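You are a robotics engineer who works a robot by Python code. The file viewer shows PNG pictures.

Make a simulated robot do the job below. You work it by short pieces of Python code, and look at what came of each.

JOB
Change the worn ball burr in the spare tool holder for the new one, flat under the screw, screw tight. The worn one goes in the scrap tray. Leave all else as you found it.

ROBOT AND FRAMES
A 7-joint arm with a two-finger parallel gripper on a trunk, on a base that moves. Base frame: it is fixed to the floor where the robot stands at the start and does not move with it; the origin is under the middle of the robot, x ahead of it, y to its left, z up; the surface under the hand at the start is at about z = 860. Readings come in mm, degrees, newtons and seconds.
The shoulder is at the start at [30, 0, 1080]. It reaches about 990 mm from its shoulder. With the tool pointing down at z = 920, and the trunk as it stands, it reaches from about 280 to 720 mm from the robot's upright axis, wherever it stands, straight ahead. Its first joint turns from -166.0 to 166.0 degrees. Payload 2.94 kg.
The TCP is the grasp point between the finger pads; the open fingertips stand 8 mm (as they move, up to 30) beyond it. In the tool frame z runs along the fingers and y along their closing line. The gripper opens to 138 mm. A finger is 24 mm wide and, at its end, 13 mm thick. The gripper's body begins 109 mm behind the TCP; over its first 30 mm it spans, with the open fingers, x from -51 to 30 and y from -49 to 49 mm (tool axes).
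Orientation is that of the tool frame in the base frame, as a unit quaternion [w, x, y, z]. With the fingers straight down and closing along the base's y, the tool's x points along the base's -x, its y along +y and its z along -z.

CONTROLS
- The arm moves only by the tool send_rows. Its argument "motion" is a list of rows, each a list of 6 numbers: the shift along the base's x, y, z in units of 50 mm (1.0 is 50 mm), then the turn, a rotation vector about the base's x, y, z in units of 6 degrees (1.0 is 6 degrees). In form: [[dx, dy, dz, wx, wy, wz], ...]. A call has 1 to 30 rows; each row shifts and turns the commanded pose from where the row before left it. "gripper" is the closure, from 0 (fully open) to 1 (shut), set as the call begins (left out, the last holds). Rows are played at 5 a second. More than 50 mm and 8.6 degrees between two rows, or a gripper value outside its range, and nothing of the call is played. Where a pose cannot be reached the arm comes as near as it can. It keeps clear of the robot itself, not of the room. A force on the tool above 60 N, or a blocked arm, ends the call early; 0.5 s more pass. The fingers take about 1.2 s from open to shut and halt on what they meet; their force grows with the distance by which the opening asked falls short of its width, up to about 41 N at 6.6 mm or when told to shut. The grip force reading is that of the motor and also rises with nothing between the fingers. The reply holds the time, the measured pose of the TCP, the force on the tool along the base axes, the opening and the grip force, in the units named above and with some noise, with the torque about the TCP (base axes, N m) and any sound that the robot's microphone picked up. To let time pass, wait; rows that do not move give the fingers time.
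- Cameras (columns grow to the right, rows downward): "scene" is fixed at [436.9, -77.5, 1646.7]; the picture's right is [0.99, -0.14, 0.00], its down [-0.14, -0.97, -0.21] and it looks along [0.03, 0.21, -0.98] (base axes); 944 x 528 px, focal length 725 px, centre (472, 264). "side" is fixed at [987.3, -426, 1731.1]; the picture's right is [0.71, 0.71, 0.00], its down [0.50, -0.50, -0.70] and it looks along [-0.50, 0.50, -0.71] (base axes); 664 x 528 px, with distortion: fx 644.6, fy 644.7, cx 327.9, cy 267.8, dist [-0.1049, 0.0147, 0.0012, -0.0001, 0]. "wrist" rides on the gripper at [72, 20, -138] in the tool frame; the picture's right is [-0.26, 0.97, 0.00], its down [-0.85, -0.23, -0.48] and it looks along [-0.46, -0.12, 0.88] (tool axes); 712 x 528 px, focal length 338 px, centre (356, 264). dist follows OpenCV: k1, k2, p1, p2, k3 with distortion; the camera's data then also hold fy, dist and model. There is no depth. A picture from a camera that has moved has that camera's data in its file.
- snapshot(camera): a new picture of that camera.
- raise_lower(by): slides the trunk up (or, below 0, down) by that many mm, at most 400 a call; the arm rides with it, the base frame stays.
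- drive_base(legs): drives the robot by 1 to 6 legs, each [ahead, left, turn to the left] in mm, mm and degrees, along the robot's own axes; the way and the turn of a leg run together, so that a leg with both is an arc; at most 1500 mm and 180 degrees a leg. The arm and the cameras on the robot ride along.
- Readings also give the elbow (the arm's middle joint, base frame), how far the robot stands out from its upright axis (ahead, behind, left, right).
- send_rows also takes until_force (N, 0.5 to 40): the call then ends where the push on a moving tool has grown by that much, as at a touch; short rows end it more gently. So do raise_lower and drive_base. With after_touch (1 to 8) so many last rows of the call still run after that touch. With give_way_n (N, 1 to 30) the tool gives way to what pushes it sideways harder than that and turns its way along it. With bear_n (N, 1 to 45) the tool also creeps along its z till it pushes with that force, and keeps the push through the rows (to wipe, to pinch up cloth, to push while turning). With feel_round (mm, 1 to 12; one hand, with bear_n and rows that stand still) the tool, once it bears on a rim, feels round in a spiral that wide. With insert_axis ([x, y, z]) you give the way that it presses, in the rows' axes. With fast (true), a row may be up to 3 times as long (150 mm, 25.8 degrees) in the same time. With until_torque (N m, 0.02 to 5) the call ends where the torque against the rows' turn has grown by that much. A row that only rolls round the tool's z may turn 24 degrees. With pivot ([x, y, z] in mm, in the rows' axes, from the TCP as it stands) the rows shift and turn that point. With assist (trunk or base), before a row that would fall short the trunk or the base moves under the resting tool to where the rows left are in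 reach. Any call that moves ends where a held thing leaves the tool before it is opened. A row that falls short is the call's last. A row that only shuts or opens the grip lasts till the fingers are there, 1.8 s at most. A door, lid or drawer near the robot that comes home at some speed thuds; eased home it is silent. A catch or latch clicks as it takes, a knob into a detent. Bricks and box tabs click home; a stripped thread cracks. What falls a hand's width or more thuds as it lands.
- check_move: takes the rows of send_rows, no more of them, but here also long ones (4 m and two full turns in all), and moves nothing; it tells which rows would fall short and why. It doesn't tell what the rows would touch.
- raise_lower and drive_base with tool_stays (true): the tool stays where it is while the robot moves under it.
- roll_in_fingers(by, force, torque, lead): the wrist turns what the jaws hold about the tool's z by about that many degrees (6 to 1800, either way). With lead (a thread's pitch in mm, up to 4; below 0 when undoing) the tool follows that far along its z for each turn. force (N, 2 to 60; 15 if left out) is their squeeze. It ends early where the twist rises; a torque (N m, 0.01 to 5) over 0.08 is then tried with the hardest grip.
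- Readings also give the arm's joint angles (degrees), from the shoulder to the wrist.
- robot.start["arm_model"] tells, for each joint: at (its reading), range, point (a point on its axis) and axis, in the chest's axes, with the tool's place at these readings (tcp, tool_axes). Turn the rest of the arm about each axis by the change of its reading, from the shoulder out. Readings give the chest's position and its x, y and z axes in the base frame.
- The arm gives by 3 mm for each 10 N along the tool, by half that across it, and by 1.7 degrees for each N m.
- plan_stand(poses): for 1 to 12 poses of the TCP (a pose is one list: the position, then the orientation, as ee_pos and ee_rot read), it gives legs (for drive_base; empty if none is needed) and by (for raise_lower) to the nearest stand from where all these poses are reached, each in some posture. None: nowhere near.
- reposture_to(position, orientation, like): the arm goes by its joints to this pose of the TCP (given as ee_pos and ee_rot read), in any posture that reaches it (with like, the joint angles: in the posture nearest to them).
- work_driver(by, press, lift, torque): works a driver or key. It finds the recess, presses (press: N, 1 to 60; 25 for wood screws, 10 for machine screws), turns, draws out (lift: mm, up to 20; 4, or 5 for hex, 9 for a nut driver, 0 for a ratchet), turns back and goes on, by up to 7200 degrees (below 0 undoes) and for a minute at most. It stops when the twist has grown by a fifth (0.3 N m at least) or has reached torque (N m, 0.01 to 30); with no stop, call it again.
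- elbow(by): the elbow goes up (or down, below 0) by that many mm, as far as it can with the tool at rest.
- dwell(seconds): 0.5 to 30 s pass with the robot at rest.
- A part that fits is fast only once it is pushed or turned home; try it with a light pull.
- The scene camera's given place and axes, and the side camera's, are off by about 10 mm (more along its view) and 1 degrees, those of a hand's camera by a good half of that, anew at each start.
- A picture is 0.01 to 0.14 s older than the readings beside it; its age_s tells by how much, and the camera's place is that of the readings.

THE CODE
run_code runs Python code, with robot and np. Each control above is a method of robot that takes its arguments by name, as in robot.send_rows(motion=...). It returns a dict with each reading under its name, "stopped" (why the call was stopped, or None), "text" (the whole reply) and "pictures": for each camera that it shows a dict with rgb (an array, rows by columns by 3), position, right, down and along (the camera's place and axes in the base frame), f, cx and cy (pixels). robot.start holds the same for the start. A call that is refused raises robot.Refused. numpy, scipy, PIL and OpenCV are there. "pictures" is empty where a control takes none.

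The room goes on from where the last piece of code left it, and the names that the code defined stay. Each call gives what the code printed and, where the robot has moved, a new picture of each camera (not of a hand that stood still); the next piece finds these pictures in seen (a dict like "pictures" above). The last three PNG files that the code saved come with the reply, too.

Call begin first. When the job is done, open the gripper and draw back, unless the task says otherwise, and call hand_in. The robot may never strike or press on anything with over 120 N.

Request:
begin()

```text
The code runs in /workdir/runs/start0.
time: 0.0
ee_pos: [409.9, 137.6, 1126.8]
ee_rot: [0.0, 0.0, 1.0, -0.001]
wrist_force: [-0.4, 1.3, -0.9]
ft_torque: [0.0, 0.0, -0.03]
opening: 137.9
gripper_force: 0.0
joint angles: [-22.1, 3.2, -2.4, 98.5, 0.1, 78.2, 19.7]
elbow: [80.4, 18.4, 1437.2]
trunk travel left (down, up): [-300.0, 154.0]
robot x, y, heading: [1.4, 0.5, -0.2]
stands out: [461.0, 283.0, 283.0, 283.0]
chest position: [-0.0, -0.5, 1079.4]
chest axes: [[1.0, 0.0, 0.0], [0.0, 1.0, 0.0], [0.0, 0.0, 1.0]]
at 0 s; pictures: scene, wrist, side
```

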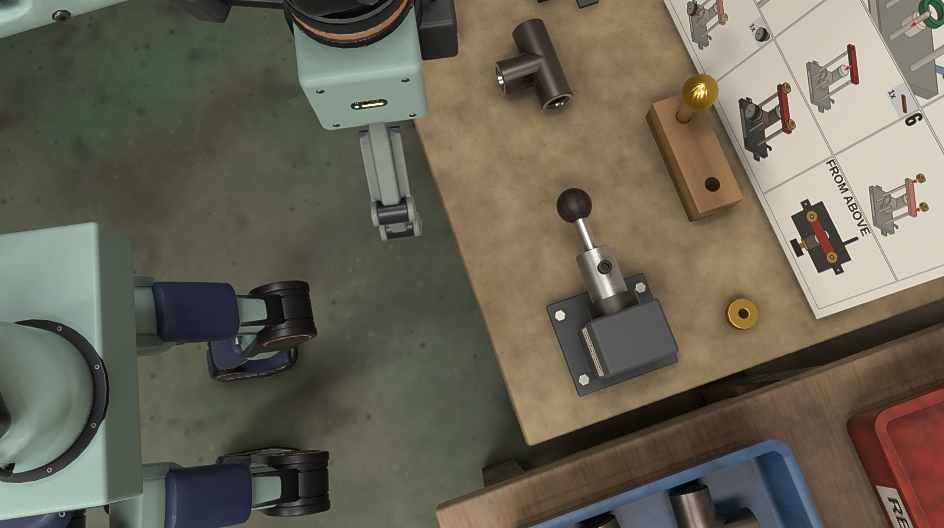

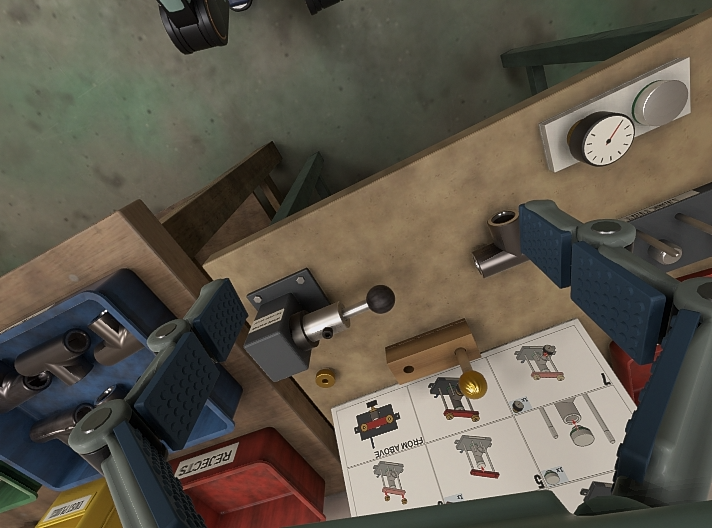

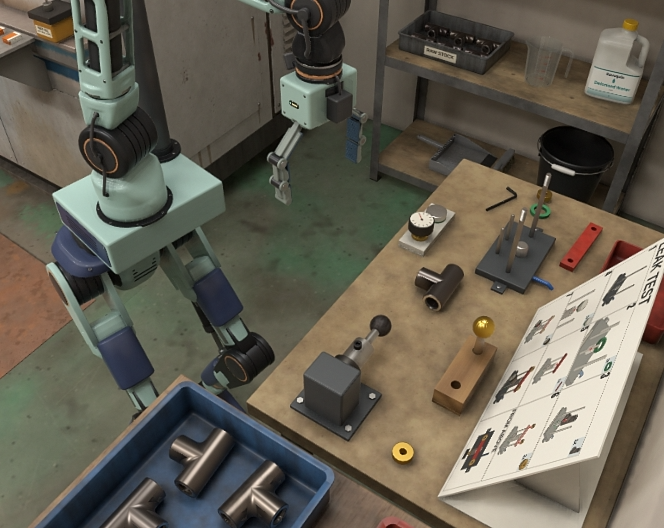

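```python
from PIL import Image
import cv2, json
print(robot.start.keys())
print(robot.start['arm_model'])
P=robot.start['pictures']
for k,v in P.items():
    print(k,{a:(b if a!='rgb' else b.shape) for a,b in v.items()})
def crop(pic,box,s,name):
    im=Image.fromarray(np.asarray(pic['rgb']).astype(np.uint8)).crop(box)
    im=im.resize((int(im.width*s),int(im.height*s)),Image.BICUBIC); im.save(name); return im
crop(P['scene'],(500,40,800,420),3,'a.png')
crop(P['side'],(380,140,664,350),4,'b.png')
crop(P['side'],(270,280,520,480),4,'c.png')
```

```text
dict_keys(['stopped', 'text', 'time', 'ee_pos', 'ee_rot', 'wrist_force', 'ft_torque', 'opening', 'gripper_force', 'joint angles', 'elbow', 'trunk travel left (down, up)', 'robot x, y, heading', 'stands out', 'chest position', 'chest axes', 'pictures', 'arm_model'])
{'at': [-22.14, 3.24, -2.36, 98.5, 0.12, 78.24, 19.74], 'range': [[-164.0, 164.0], [-84.0, 118.0], [-147.0, 147.0], [2.0, 147.0], [-164.0, 164.0], [-115.0, 115.0], [-172.0, 172.0]], 'point': [[30.0, 0.0, -140.0], [30.0, 0.0, 0.0], [35.7, 2.3, 107.8], [81.0, 19.2, 357.5], [190.7, 58.7, 368.2], [410.0, 137.5, 319.8], [410.1, 137.5, 249.8]], 'axis': [[0.0, 0.0, -1.0], [-0.3768, 0.9263, 0.0], [0.0524, 0.0213, 0.9984], [-0.3384, 0.941, -0.0023], [0.9215, 0.3309, -0.2034], [-0.338, 0.9411, -0.0003], [0.0005, -0.0001, -1.0]], 'slides': [False, False, False, False, False, False, False], 'tcp': [410.2, 137.4, 47.8], 'tool_axes': [[-1.0, -0.0004, -0.0005], [-0.0004, 1.0, -0.0001], [0.0005, -0.0001, -1.0]]}
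scene {'position': array([ 436.9,  -77.5, 1646.7]), 'right': array([ 0.9899, -0.142 ,  0.    ]), 'down': array([-0.1388, -0.9678, -0.2102]), 'along': array([ 0.0298,  0.208 , -0.9777]), 'f': 725.3, 'cx': 472.0, 'cy': 264.0, 'age_s': 0.116, 'rgb': (528, 944, 3)}
wrist {'position': array([ 337.6,  155.7, 1265.2]), 'right': array([ 2.626e-01,  9.649e-01, -7.000e-04]), 'down': array([ 0.8484, -0.2305,  0.4764]), 'along': array([ 0.4595, -0.1256, -0.8792]), 'f': 338.0, 'cx': 356.0, 'cy': 264.0, 'age_s': 0.126, 'rgb': (528, 712, 3)}
side {'position': array([ 987.3, -426. , 1731.1]), 'right': array([0.7056, 0.7086, 0.    ]), 'down': array([ 0.5046, -0.5024, -0.7021]), 'along': array([-0.4975,  0.4954, -0.7121]), 'f': 644.6, 'cx': 327.9, 'cy': 267.8, 'fy': 644.7, 'dist': array([-1.049e-01,  1.470e-02,  1.200e-03, -1.000e-04,  0.000e+00]), 'model': 'radial', 'age_s': 0.118, 'rgb': (528, 664, 3)}
at 0 s; pictures: a.png, b.png, c.png
```

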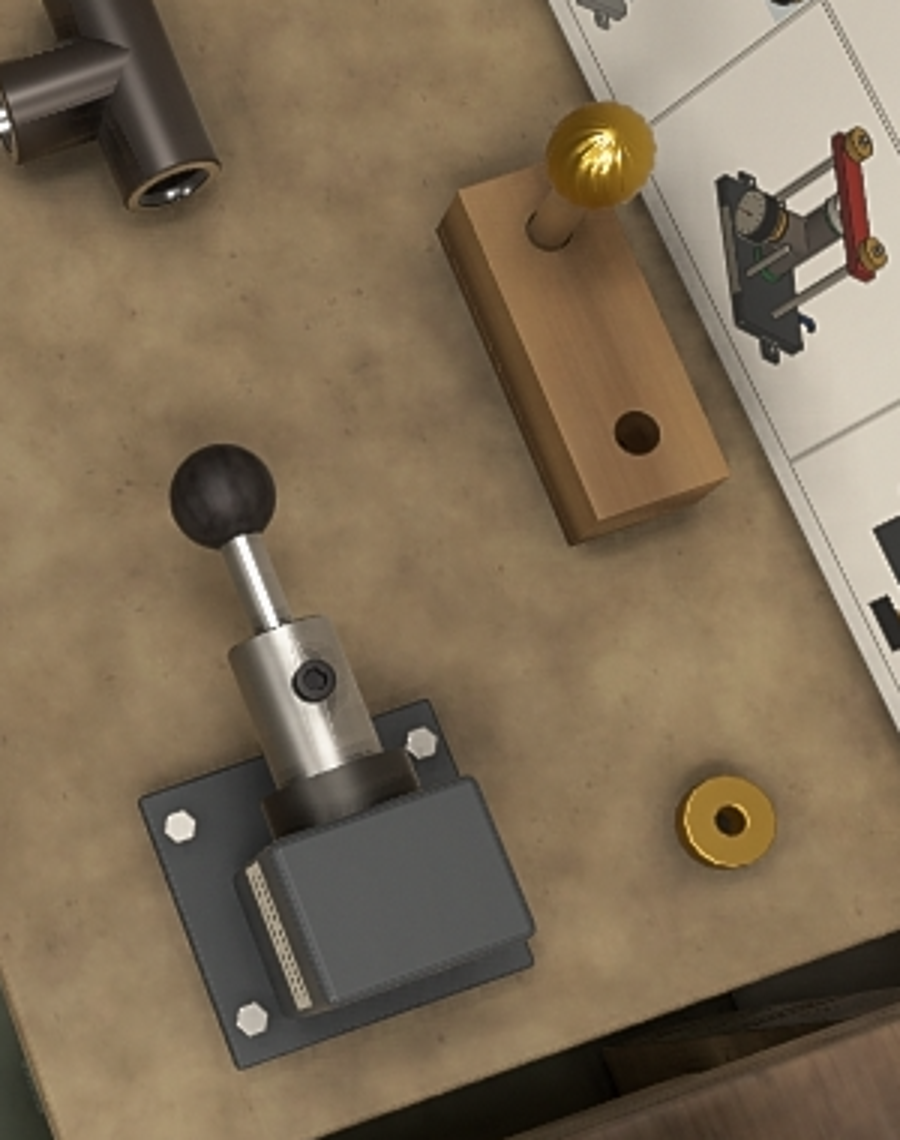

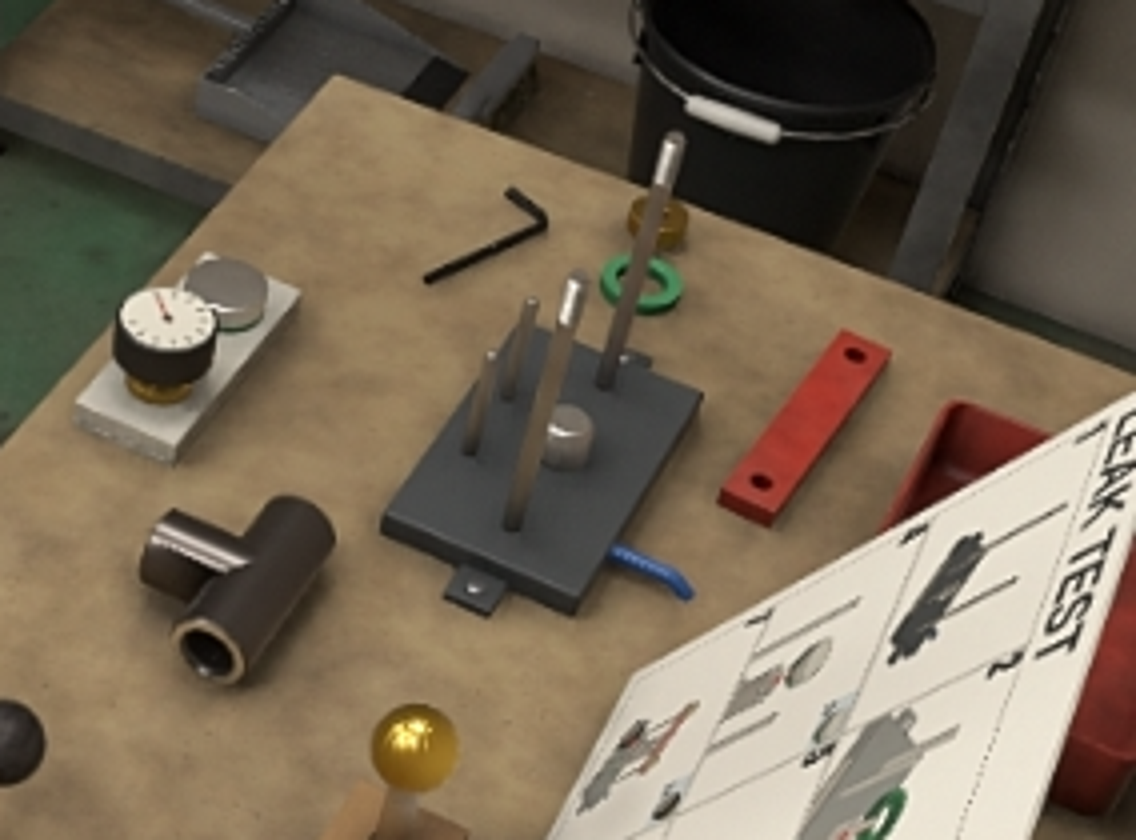

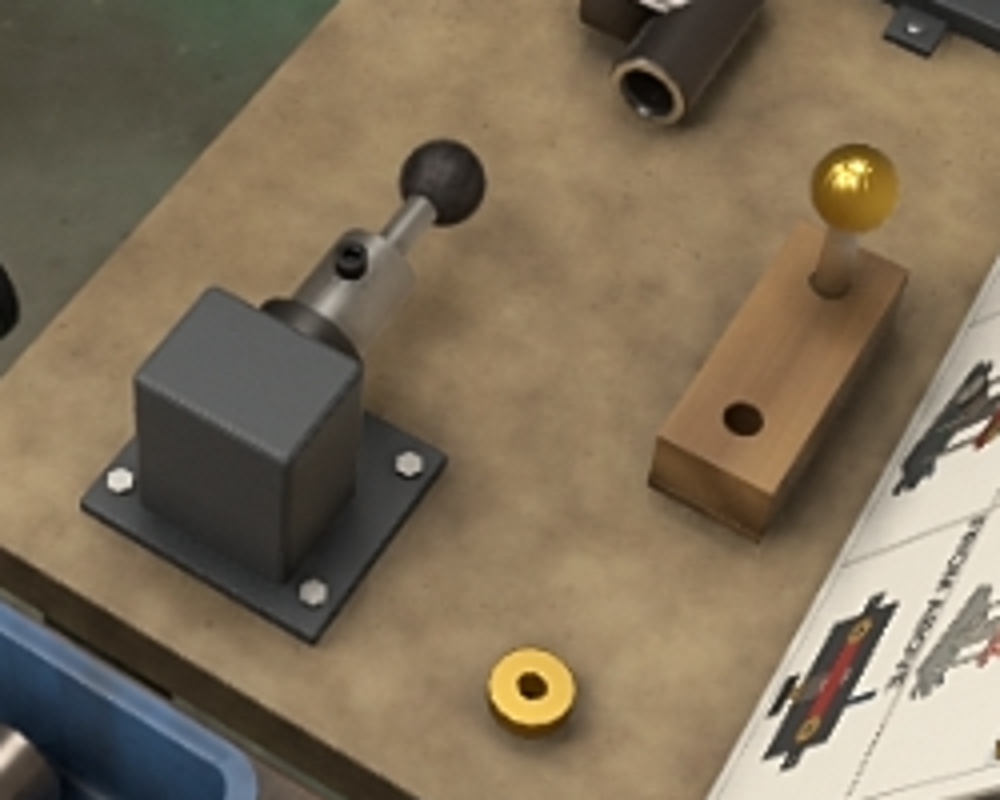

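```python
from scipy.spatial.transform import Rotation as Rot
np.set_printoptions(precision=2,suppress=True,linewidth=150)
def ray(pic,u,v):
    if 'dist' in pic and pic.get('dist') is not None:
        K=np.array([[pic['f'],0,pic['cx']],[0,pic.get('fy',pic['f']),pic['cy']],[0,0,1]])
        x,y=cv2.undistortPoints(np.array([[[u,v]]],float),K,np.array(pic['dist']))[0,0]
    else:
        x=(u-pic['cx'])/pic['f']; y=(v-pic['cy'])/pic['f']
    d=np.array(pic['right'])*x+np.array(pic['down'])*y+np.array(pic['along'])
    return np.array(pic['position'],float),d/np.linalg.norm(d)
def onz(pic,u,v,z):
    o,d=ray(pic,u,v); return o+d*(z-o[2])/d[2]
def tri(obs):
    A=np.zeros((3,3));b=np.zeros(3);rs=[]
    for pic,u,v in obs:
        o,d=ray(pic,u,v);M=np.eye(3)-np.outer(d,d);A+=M;b+=M@o;rs.append((o,M))
    p=np.linalg.solve(A,b)
    return p,[round(float(np.linalg.norm(M@(p-o))),1) for o,M in rs]
def proj(pic,p):
    q=np.array(p,float)-pic['position']
    x=q@pic['right']/(q@pic['along']);y=q@pic['down']/(q@pic['along'])
    if 'dist' in pic and pic.get('dist') is not None:
        k1,k2,p1,p2,k3=pic['dist'];r2=x*x+y*y;f=1+k1*r2+k2*r2*r2+k3*r2**3
        x,y=x*f+2*p1*x*y+p2*(r2+2*x*x),y*f+p1*(r2+2*y*y)+2*p2*x*y
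    return np.array([pic['cx']+pic['f']*x,pic['cy']+pic.get('fy',pic['f'])*y])
S,W,D=P['scene'],P['wrist'],P['side']
print('worn ball',tri([(S,574,205),(W,380,299),(D,380.5,325.5)]))
print('new ball',tri([(S,700,91.5),(W,473,385),(D,483.5,326.7)]))
print('screw',tri([(S,604.5,267),(W,328,334),(D,357.7,344.7)]))
print('empty hole',tri([(S,712.5,184),(W,408,369),(D,455.5,384.7)]))
print('brass nut',tri([(S,743.5,313),(W,325,378),(D,403,451)]))
print('bolt',tri([(S,584,379.5),(W,258,299),(D,300,400)]))
print('corner',tri([(S,527,445),(W,205,263),(D,247,402)]))
for n,(u,v) in dict(keyend=(487,210),keybend=(516.5,195),keyshort=(508,187.5),tray=(625,245),benchcorner=(464,159)).items(): print(n,onz(D,u,v,862))
crop(W,(220,230,520,430),4,'a.png')
crop(W,(500,30,712,400),3,'b.png')
```

```text
worn ball (array([573.18, 119.62, 914.37]), [6.1, 3.7, 9.1])
new ball (array([710.28, 208.25, 954.44]), [8.4, 2.7, 11.0])
screw (array([588.06,  47.35, 940.6 ]), [3.6, 5.2, 8.3])
empty hole (array([726.63, 128.25, 891.77]), [7.4, 2.6, 9.7])
brass nut (array([737.51,  -9.49, 868.24]), [6.1, 3.7, 7.7])
bolt (array([561.31, -54.86, 864.18]), [2.1, 5.1, 6.5])
corner (array([ 494.22, -112.39,  845.68]), [2.7, 6.1, 4.4])
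keyend [494.69 534.81 862.  ]
keybend [510.76 622.62 862.  ]
keyshort [483.02 631.31 862.  ]
tray [755.57 647.57 862.  ]
benchcorner [351.96 647.26 862.  ]
at 0 s; pictures: a.png, b.png
```

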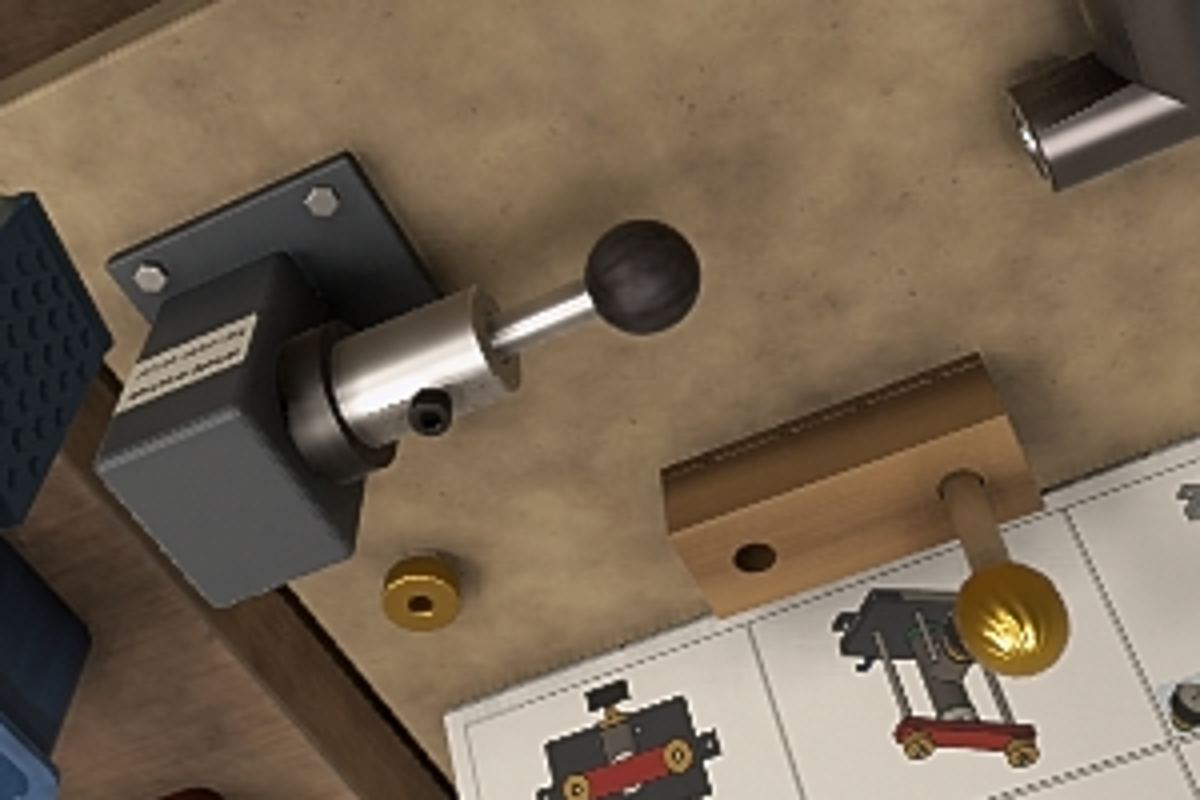

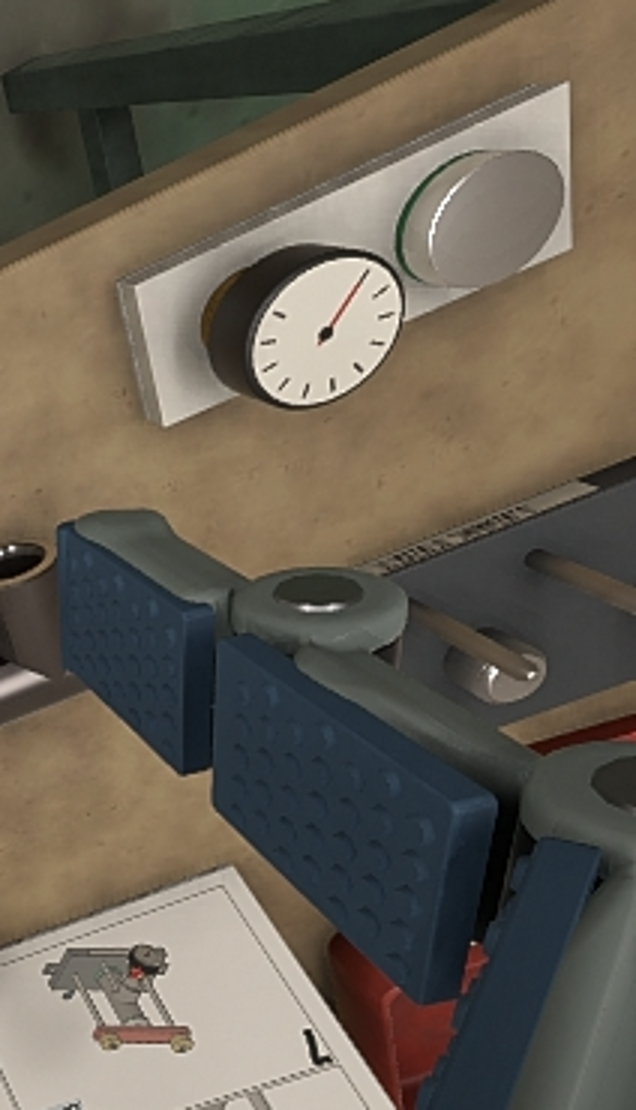

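```python
last=dict(robot.start)
def q2R(q): return Rot.from_quat([q[1],q[2],q[3],q[0]]).as_matrix()
def R2q(R):
    x,y,z,w=Rot.from_matrix(R).as_quat(); return [w,x,y,z]
def pos(): return np.array(last['ee_pos'],float)
def rot(): return q2R(last['ee_rot'])
def upd(r,show=True):
    global last
    last=r
    if show: print('t',r.get('time'),'pos',r['ee_pos'],'q',r['ee_rot'],'F',r['wrist_force'],'T',r['ft_torque'],'open',r['opening'],'gf',r['gripper_force'],'STOP' if r['stopped'] else '',r['stopped'] or '')
    return r
def Rz(a): return Rot.from_euler('z',a,degrees=True).as_matrix()
def Rax(ax,a): ax=np.array(ax,float); return Rot.from_rotvec(ax/np.linalg.norm(ax)*np.radians(a)).as_matrix()
RD=np.diag([-1.,1,-1])
def down(yaw): return Rz(yaw)@RD
def mkrows(p0,R0,p,R,step=35,astep=7):
    dp=np.array(p,float)-p0
    rv=np.degrees(Rot.from_matrix(R@R0.T).as_rotvec())
    n=int(max(1,np.ceil(np.linalg.norm(dp)/step),np.ceil(np.linalg.norm(rv)/astep)))
    return [list(map(float,np.r_[dp/n/50,rv/n/6]))]*n
def move(p=None,R=None,step=35,astep=7,show=True,**kw):
    p=pos() if p is None else p; R=rot() if R is None else R
    rows=mkrows(pos(),rot(),p,R,step,astep)
    while rows:
        r=upd(robot.send_rows(motion=rows[:30],**kw),show); rows=rows[30:]
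        if r['stopped']: break
    return r
def chk(p,R):
    r=robot.check_move(motion=mkrows(pos(),rot(),p,R,60,12)[:30]); print(r['text']); return r
PICS={}
def snap(name,cam='wrist'):
    r=robot.snapshot(camera=cam); pic=dict(r['pictures'][cam]); 
    pic['tcp']=np.array(r.get('ee_pos',last['ee_pos']),float); pic['R']=q2R(r.get('ee_rot',last['ee_rot']))
    PICS[name]=pic; return pic
W=dict(W);W['tcp']=pos();W['R']=rot();PICS['w0']=W
r=robot.snapshot(camera='wrist');print(r.keys()); print(r['text'])
chk([430,480,1180],down(30))
```

```text
dict_keys(['stopped', 'text', 'taken', 'pictures'])
taken
would fall short: row 6 (row 6: joint 6 at its end (1 is at the shoulder); short by 17.0 mm and 1.0 degrees; the last pose is in reach with the trunk moved by 50.0 mm; with assist the robot looks for a place from which the rows are in reach)
at 0 s; pictures: scene, wrist, side
```

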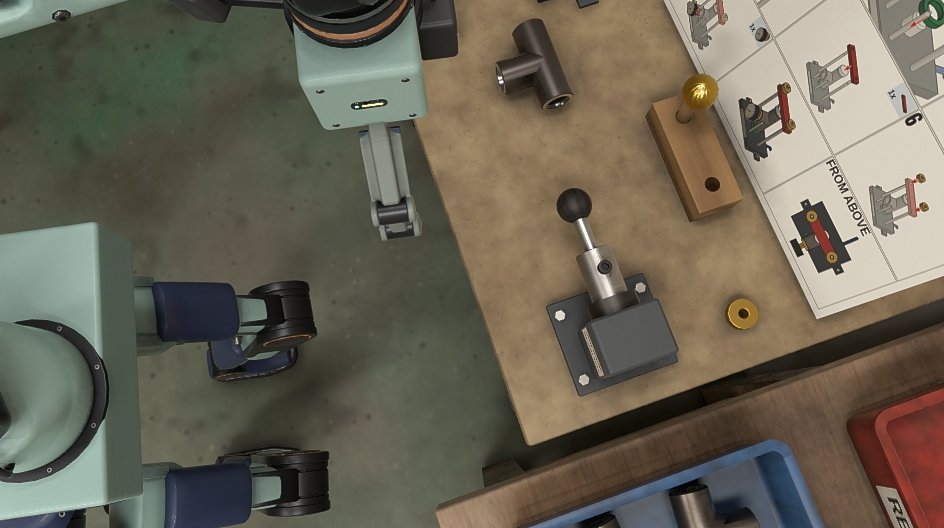

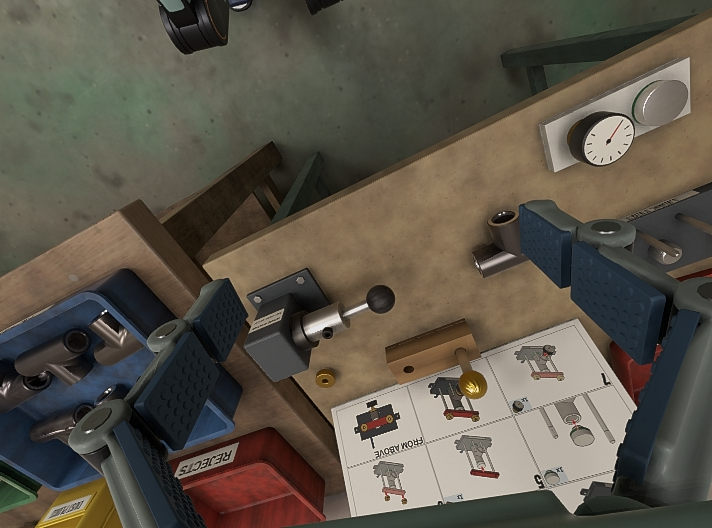

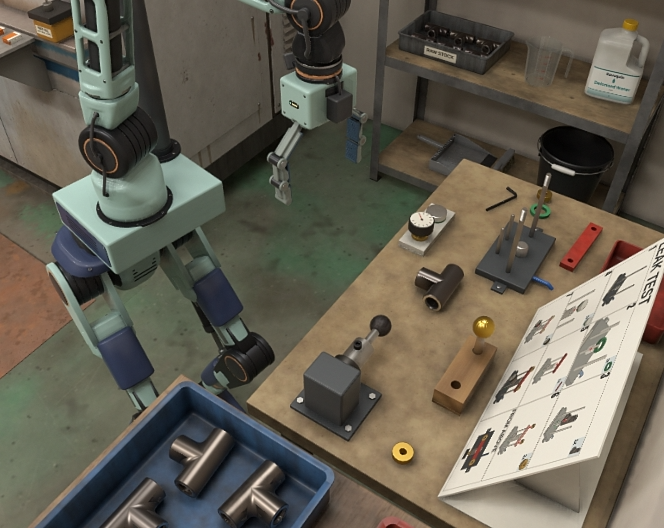

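```python
move([400,440,1127],down(20))
p=snap('w1'); crop(p,(0,0,712,528),2,'a.png')
print(last['joint angles'])
```

```text
t 2.3 pos [401.6, 440.9, 1130.1] q [0.0, -0.172, 0.985, 0.0] F [0.0, 0.3, 0.6] T [0.07, -0.01, -0.03] open 137.9 gf 0.1  
[-44.3, 33.9, 10.7, 55.2, -6.0, 91.3, 33.2]
at 2 s; pictures: scene, wrist, side, a.png
```

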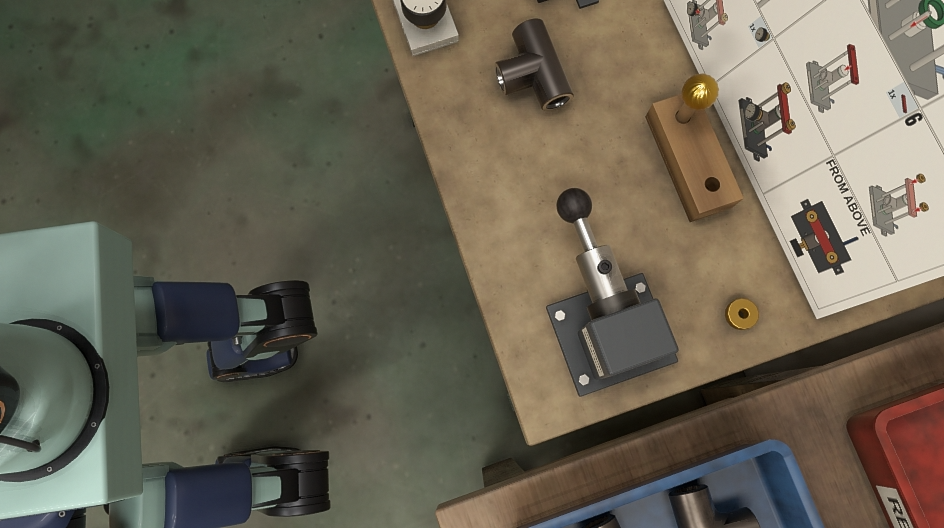

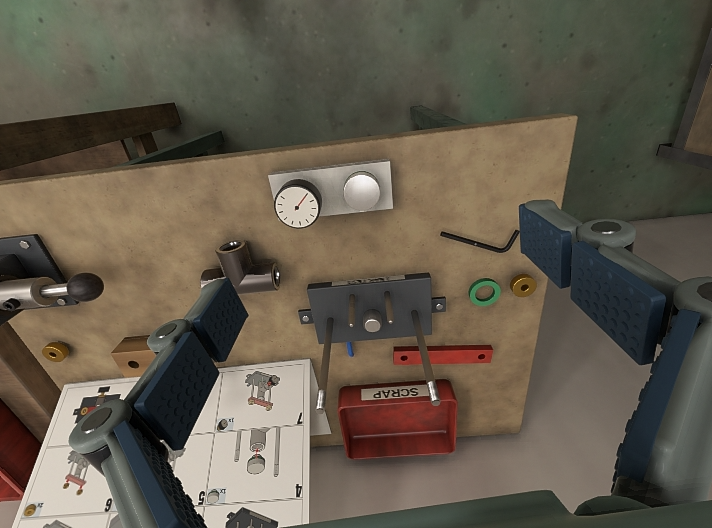

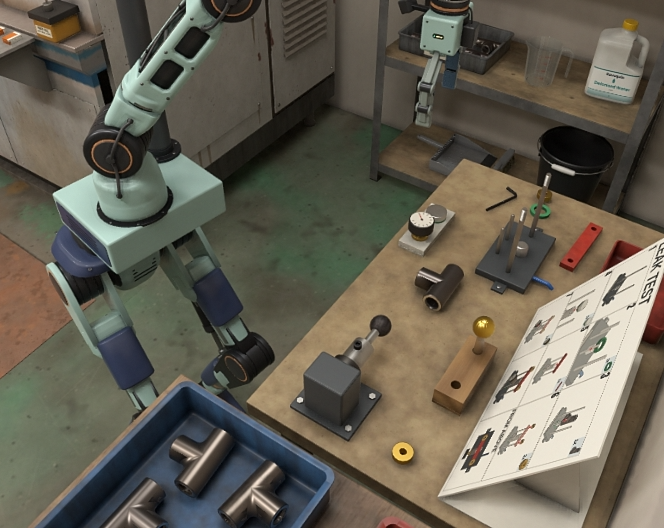

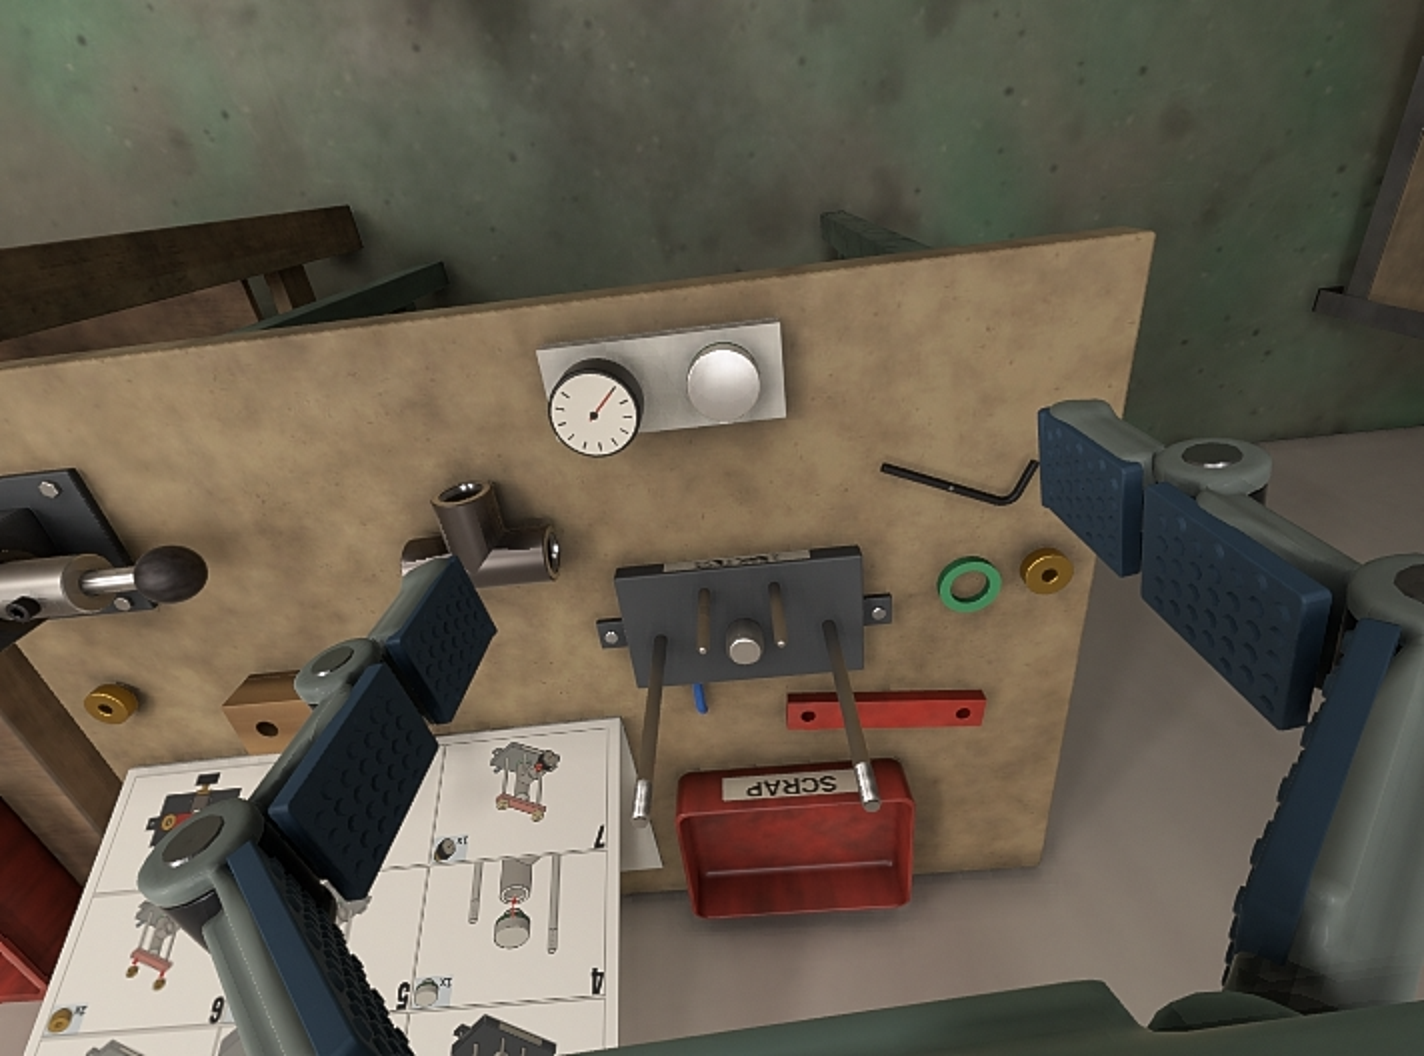

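```python
W1=PICS['w1']
print('post1 top',tri([(W1,320,410),(D,524.5,209)]))
print('post2 top',tri([(W1,435.5,402),(D,549,174)]))
print('gauge',tri([(W1,297,207.5),(D,421.5,219.5),(W,608,141)]))
print('corner',tri([(W1,577,116),(D,464,159)]))
print('key end',tri([(W1,441,234),(D,486.5,210)]))
print('key short',tri([(W1,517,231),(D,507.5,187.5)]))
print('ring',tri([(W1,485,293),(D,540.5,210.5)]))
print('nut',tri([(W1,325*0+53,354),(W,325,378)]))
print('ball',tri([(W1,85,287),(W,380,299)]))
print('card bl',tri([(W1,64,385),(W,332,409),(D,438,497),(S,817,318)]))
print('card br',tri([(W1,310,359),(W,578,319),(D,538.5,307)]))
for n,(u,v) in dict(keyend=(441,234),bend=(505,251),short=(517,231),c1=(577,116),c2=(520,432)).items(): print(n,onz(W1,u,v,860))
for n,(u,v) in dict(a=(339,410),b=(457,402),c=(455,452),d=(348,459)).items(): print(n,onz(W1,u,v,905))
crop(W1,(420,200,560,320),8,'a.png')
```

```text
post1 top (array([ 631.48,  416.21, 1022.89]), [7.7, 7.7])
post2 top (array([ 607.78,  534.89, 1024.25]), [7.7, 7.7])
gauge (array([451.21, 376.97, 910.96]), [4.3, 9.7, 5.9])
corner (array([336.98, 686.83, 838.61]), [8.6, 8.6])
key end (array([490.76, 555.54, 851.69]), [8.5, 8.5])
key short (array([478.3 , 653.35, 852.92]), [8.7, 8.7])
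ring (array([574.42, 634.44, 856.71]), [9.1, 9.1])
nut (array([736.02,  -4.9 , 870.9 ]), [1.7, 1.7])
ball (array([574.99, 121.74, 917.1 ]), [0.0, 0.0])
card bl (array([819.5 , -24.61, 860.43]), [1.3, 4.6, 9.4, 5.1])
card br (array([721.2 , 388.81, 861.81]), [5.3, 3.5, 8.6])
keyend [493.73 560.05 860.  ]
bend [511.31 650.88 860.  ]
short [481.57 658.05 860.  ]
c1 [341.27 682.14 860.  ]
c2 [880.57 789.01 860.  ]
a [789.06 444.99 905.  ]
b [755.69 628.49 905.  ]
c [881.83 653.45 905.  ]
d [916.91 468.28 905.  ]
at 2 s; pictures: a.png
```

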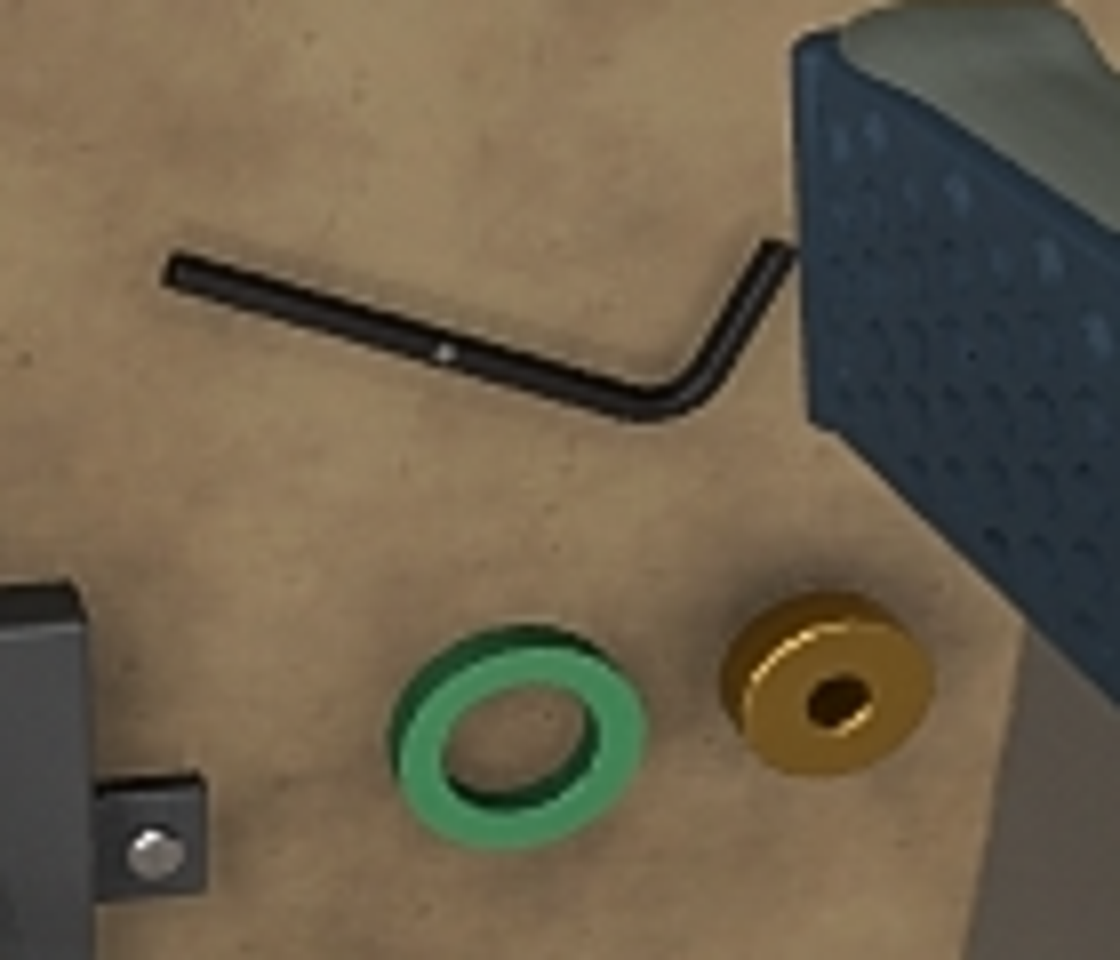

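```python
move([480,150,1100],down(10))
move([540,40,1030],down(10),show=True); robot.dwell(seconds=0.5); p=snap('h1'); crop(p,(0,0,712,528),2,'a.png')
move([590,90,1030],down(-60)); upd(robot.dwell(seconds=0.5)); p=snap('h2'); crop(p,(0,0,712,528),2,'b.png')
print(last['joint angles'])
```

```text
t 4.6 pos [479.4, 148.5, 1099.3] q [0.001, -0.091, 0.996, 0.004] F [-0.1, -0.3, -0.6] T [0.0, 0.0, -0.02] open 137.9 gf 0.1  
t 6.1 pos [540.3, 38.9, 1029.8] q [-0.001, -0.087, 0.996, 0.0] F [-0.5, 0.1, -0.9] T [0.01, -0.02, -0.01] open 137.9 gf 0.0  
t 8.9 pos [588.5, 91.6, 1028.7] q [-0.002, 0.504, 0.864, -0.005] F [-0.2, -0.2, -0.4] T [0.02, 0.01, 0.0] open 137.9 gf 0.0  
t 9.4 pos [588.5, 91.3, 1028.6] q [-0.002, 0.502, 0.865, -0.005] F [0.6, 0.6, 0.4] T [-0.02, -0.01, 0.02] open 137.9 gf 0.1  
[-18.3, 33.1, -14.1, 73.6, 7.6, 74.8, 64.6]
at 9 s; pictures: scene, wrist, side, a.png, b.png
```

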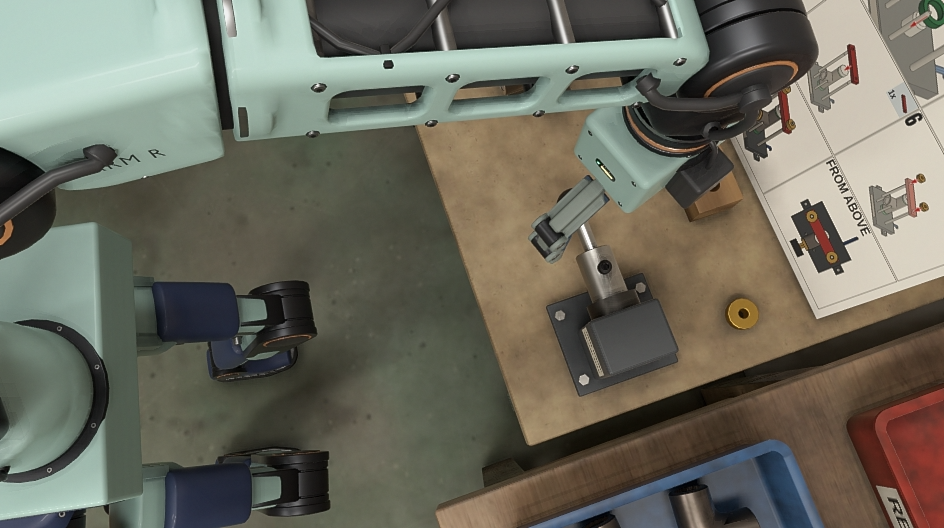

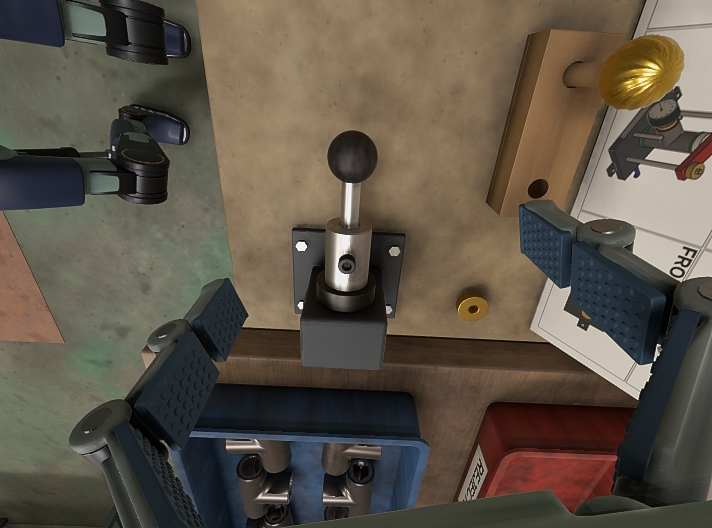

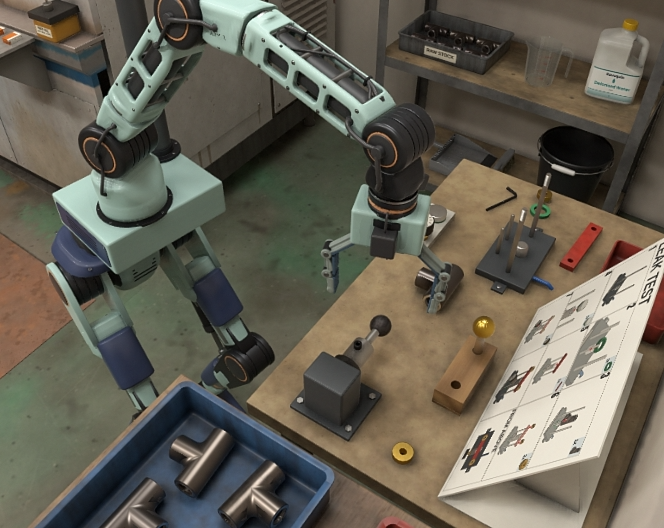

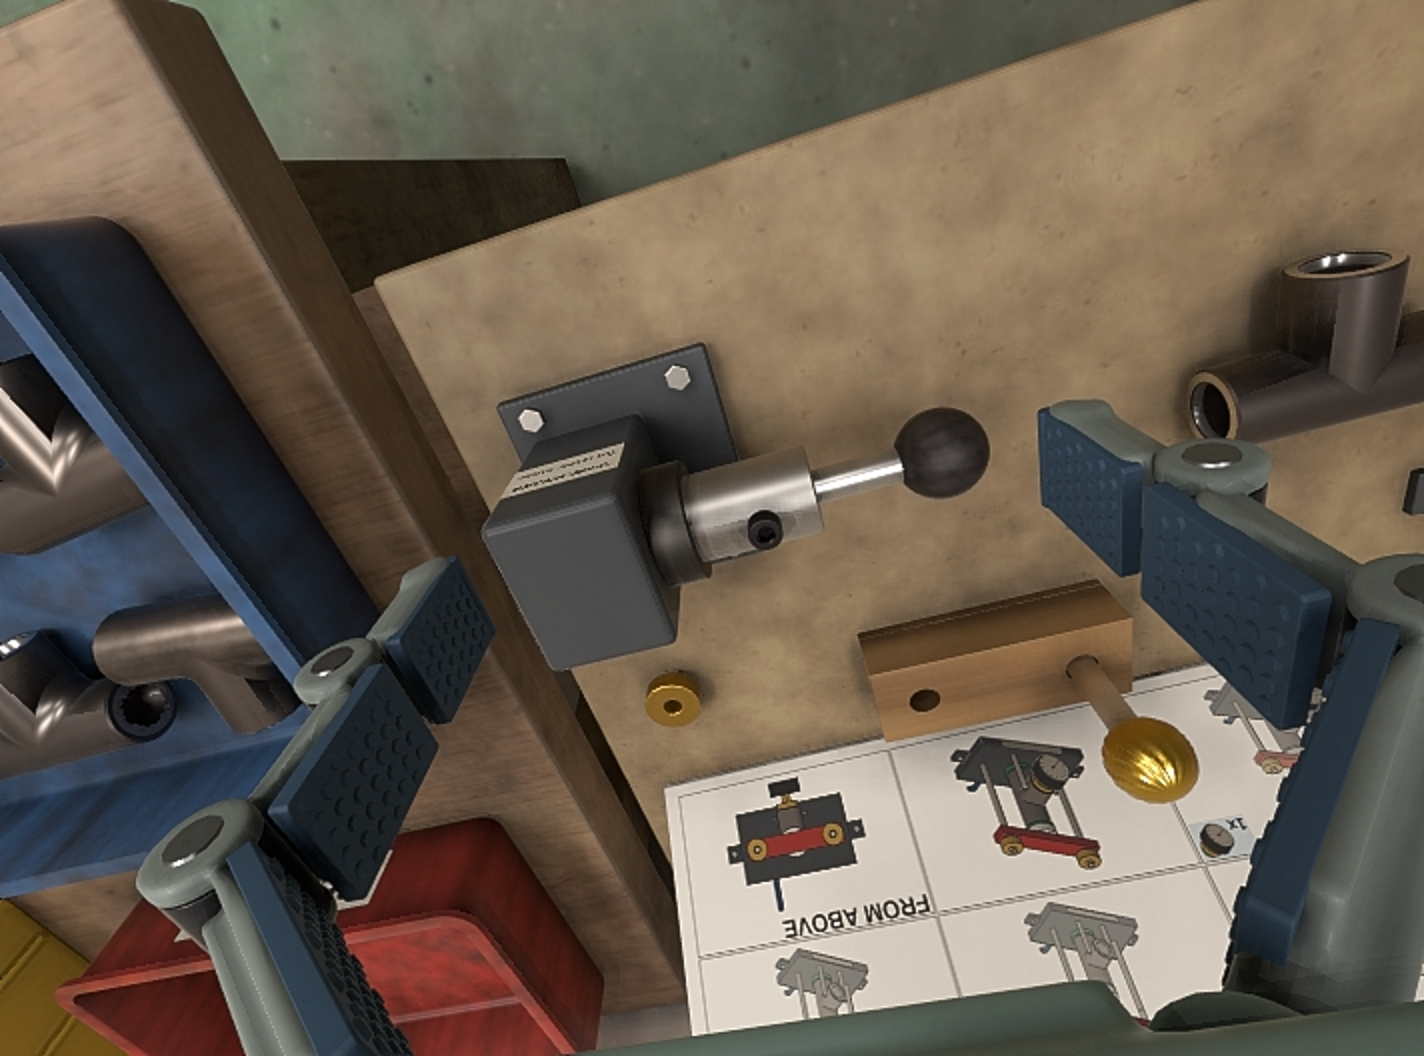

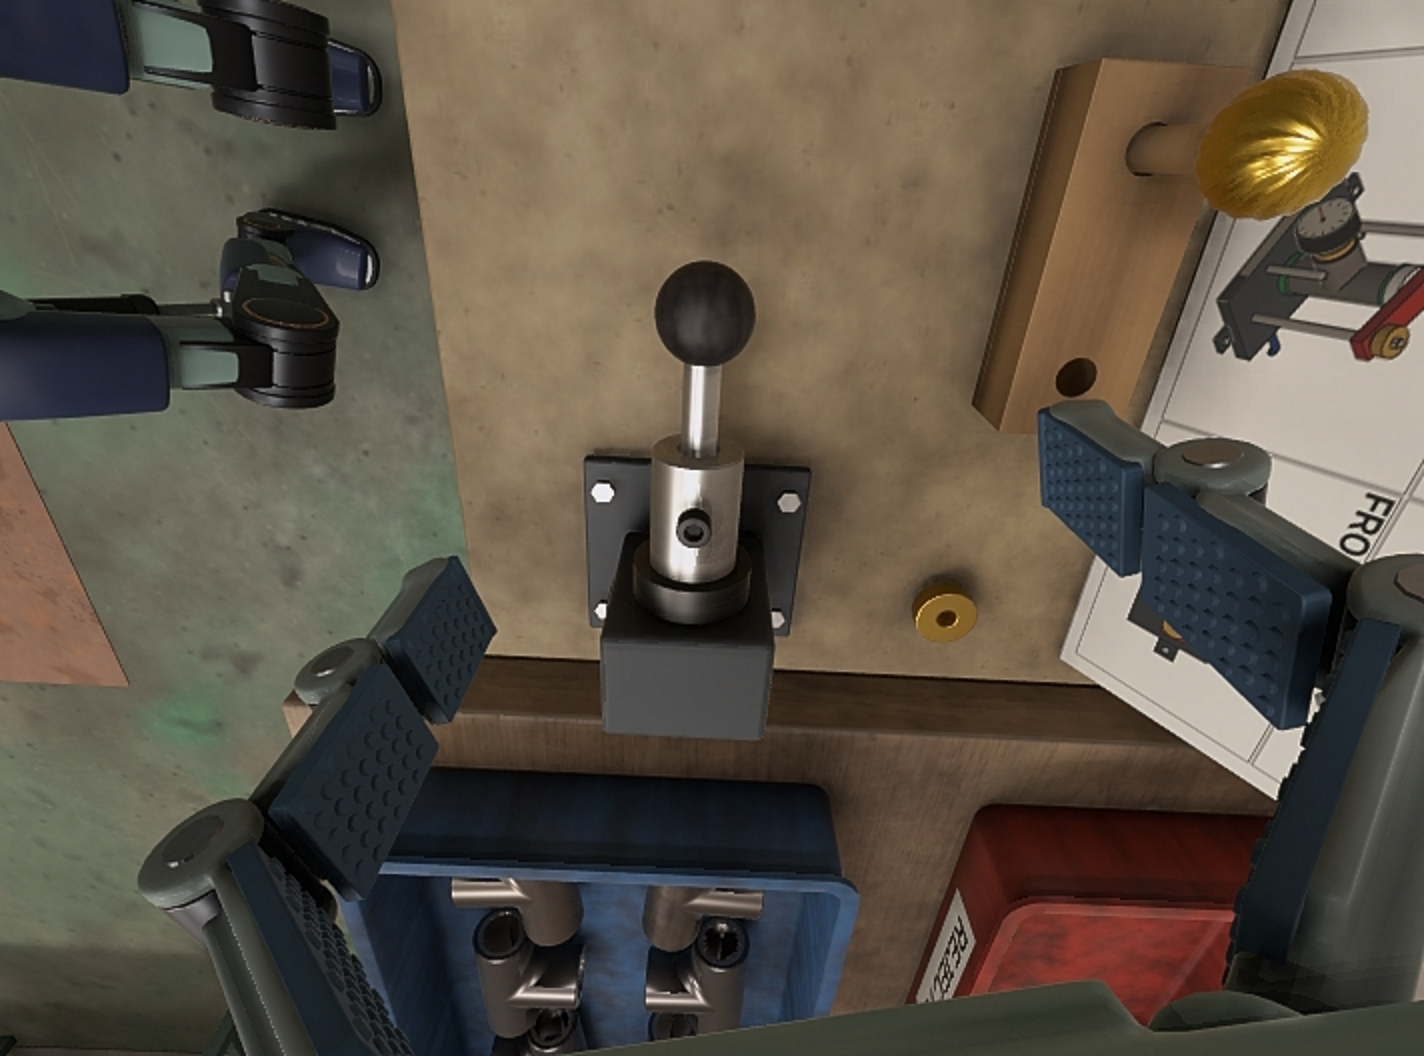

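```python
def look(name,p,R,f=None):
    move(p,R,show=False); upd(robot.dwell(seconds=0.5)); pic=snap(name)
    if f: crop(pic,(0,0,712,528),2,f)
    return pic
look('h3',[600,130,1040],down(-110))
look('h4',[570,80,1030],down(-25))
look('h5',[570,50,1030],down(55))
look('h6',[590,70,1030],down(105),'a.png')
look('h7',[600,90,1040],down(150))
look('h8',[560,70,1060],down(80))
print(last['joint angles'])
move([500,20,1040],down(12),show=False)
e1=np.array([np.cos(np.radians(12)),np.sin(np.radians(12)),0]);e2=np.array([-e1[1],e1[0],0])
Rl=Rax(e2,-35)@down(12)
chk([510,-10,960],Rl)
```

```text
t 12.0 pos [600.6, 130.9, 1040.0] q [0.0, 0.819, 0.574, 0.001] F [0.4, 0.3, 0.0] T [0.0, -0.03, -0.03] open 137.9 gf 0.0  
t 15.4 pos [567.8, 79.2, 1028.1] q [0.003, 0.219, 0.976, 0.001] F [-0.4, 0.6, 0.2] T [-0.02, -0.01, -0.04] open 137.9 gf 0.1  
t 18.7 pos [570.8, 51.5, 1031.6] q [-0.002, -0.462, 0.887, -0.001] F [-1.2, -0.1, 0.2] T [-0.04, 0.05, 0.01] open 137.9 gf 0.1  
t 21.2 pos [589.9, 68.8, 1029.2] q [0.002, 0.795, -0.607, -0.002] F [-0.5, 0.2, -0.1] T [0.0, -0.01, -0.02] open 137.9 gf 0.0  
t 23.7 pos [600.8, 90.9, 1040.5] q [-0.003, 0.965, -0.261, 0.0] F [0.3, 0.6, 0.0] T [0.01, -0.02, 0.02] open 137.9 gf 0.1  
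t 26.5 pos [559.9, 69.2, 1060.6] q [0.001, -0.644, 0.765, 0.0] F [-1.3, 1.3, -0.5] T [0.01, -0.03, 0.0] open 137.9 gf 0.0  
[1.3, 26.2, 12.6, 79.2, -5.8, 75.2, -68.6]
every row is in reach
at 29 s; pictures: scene, wrist, side, a.png
```

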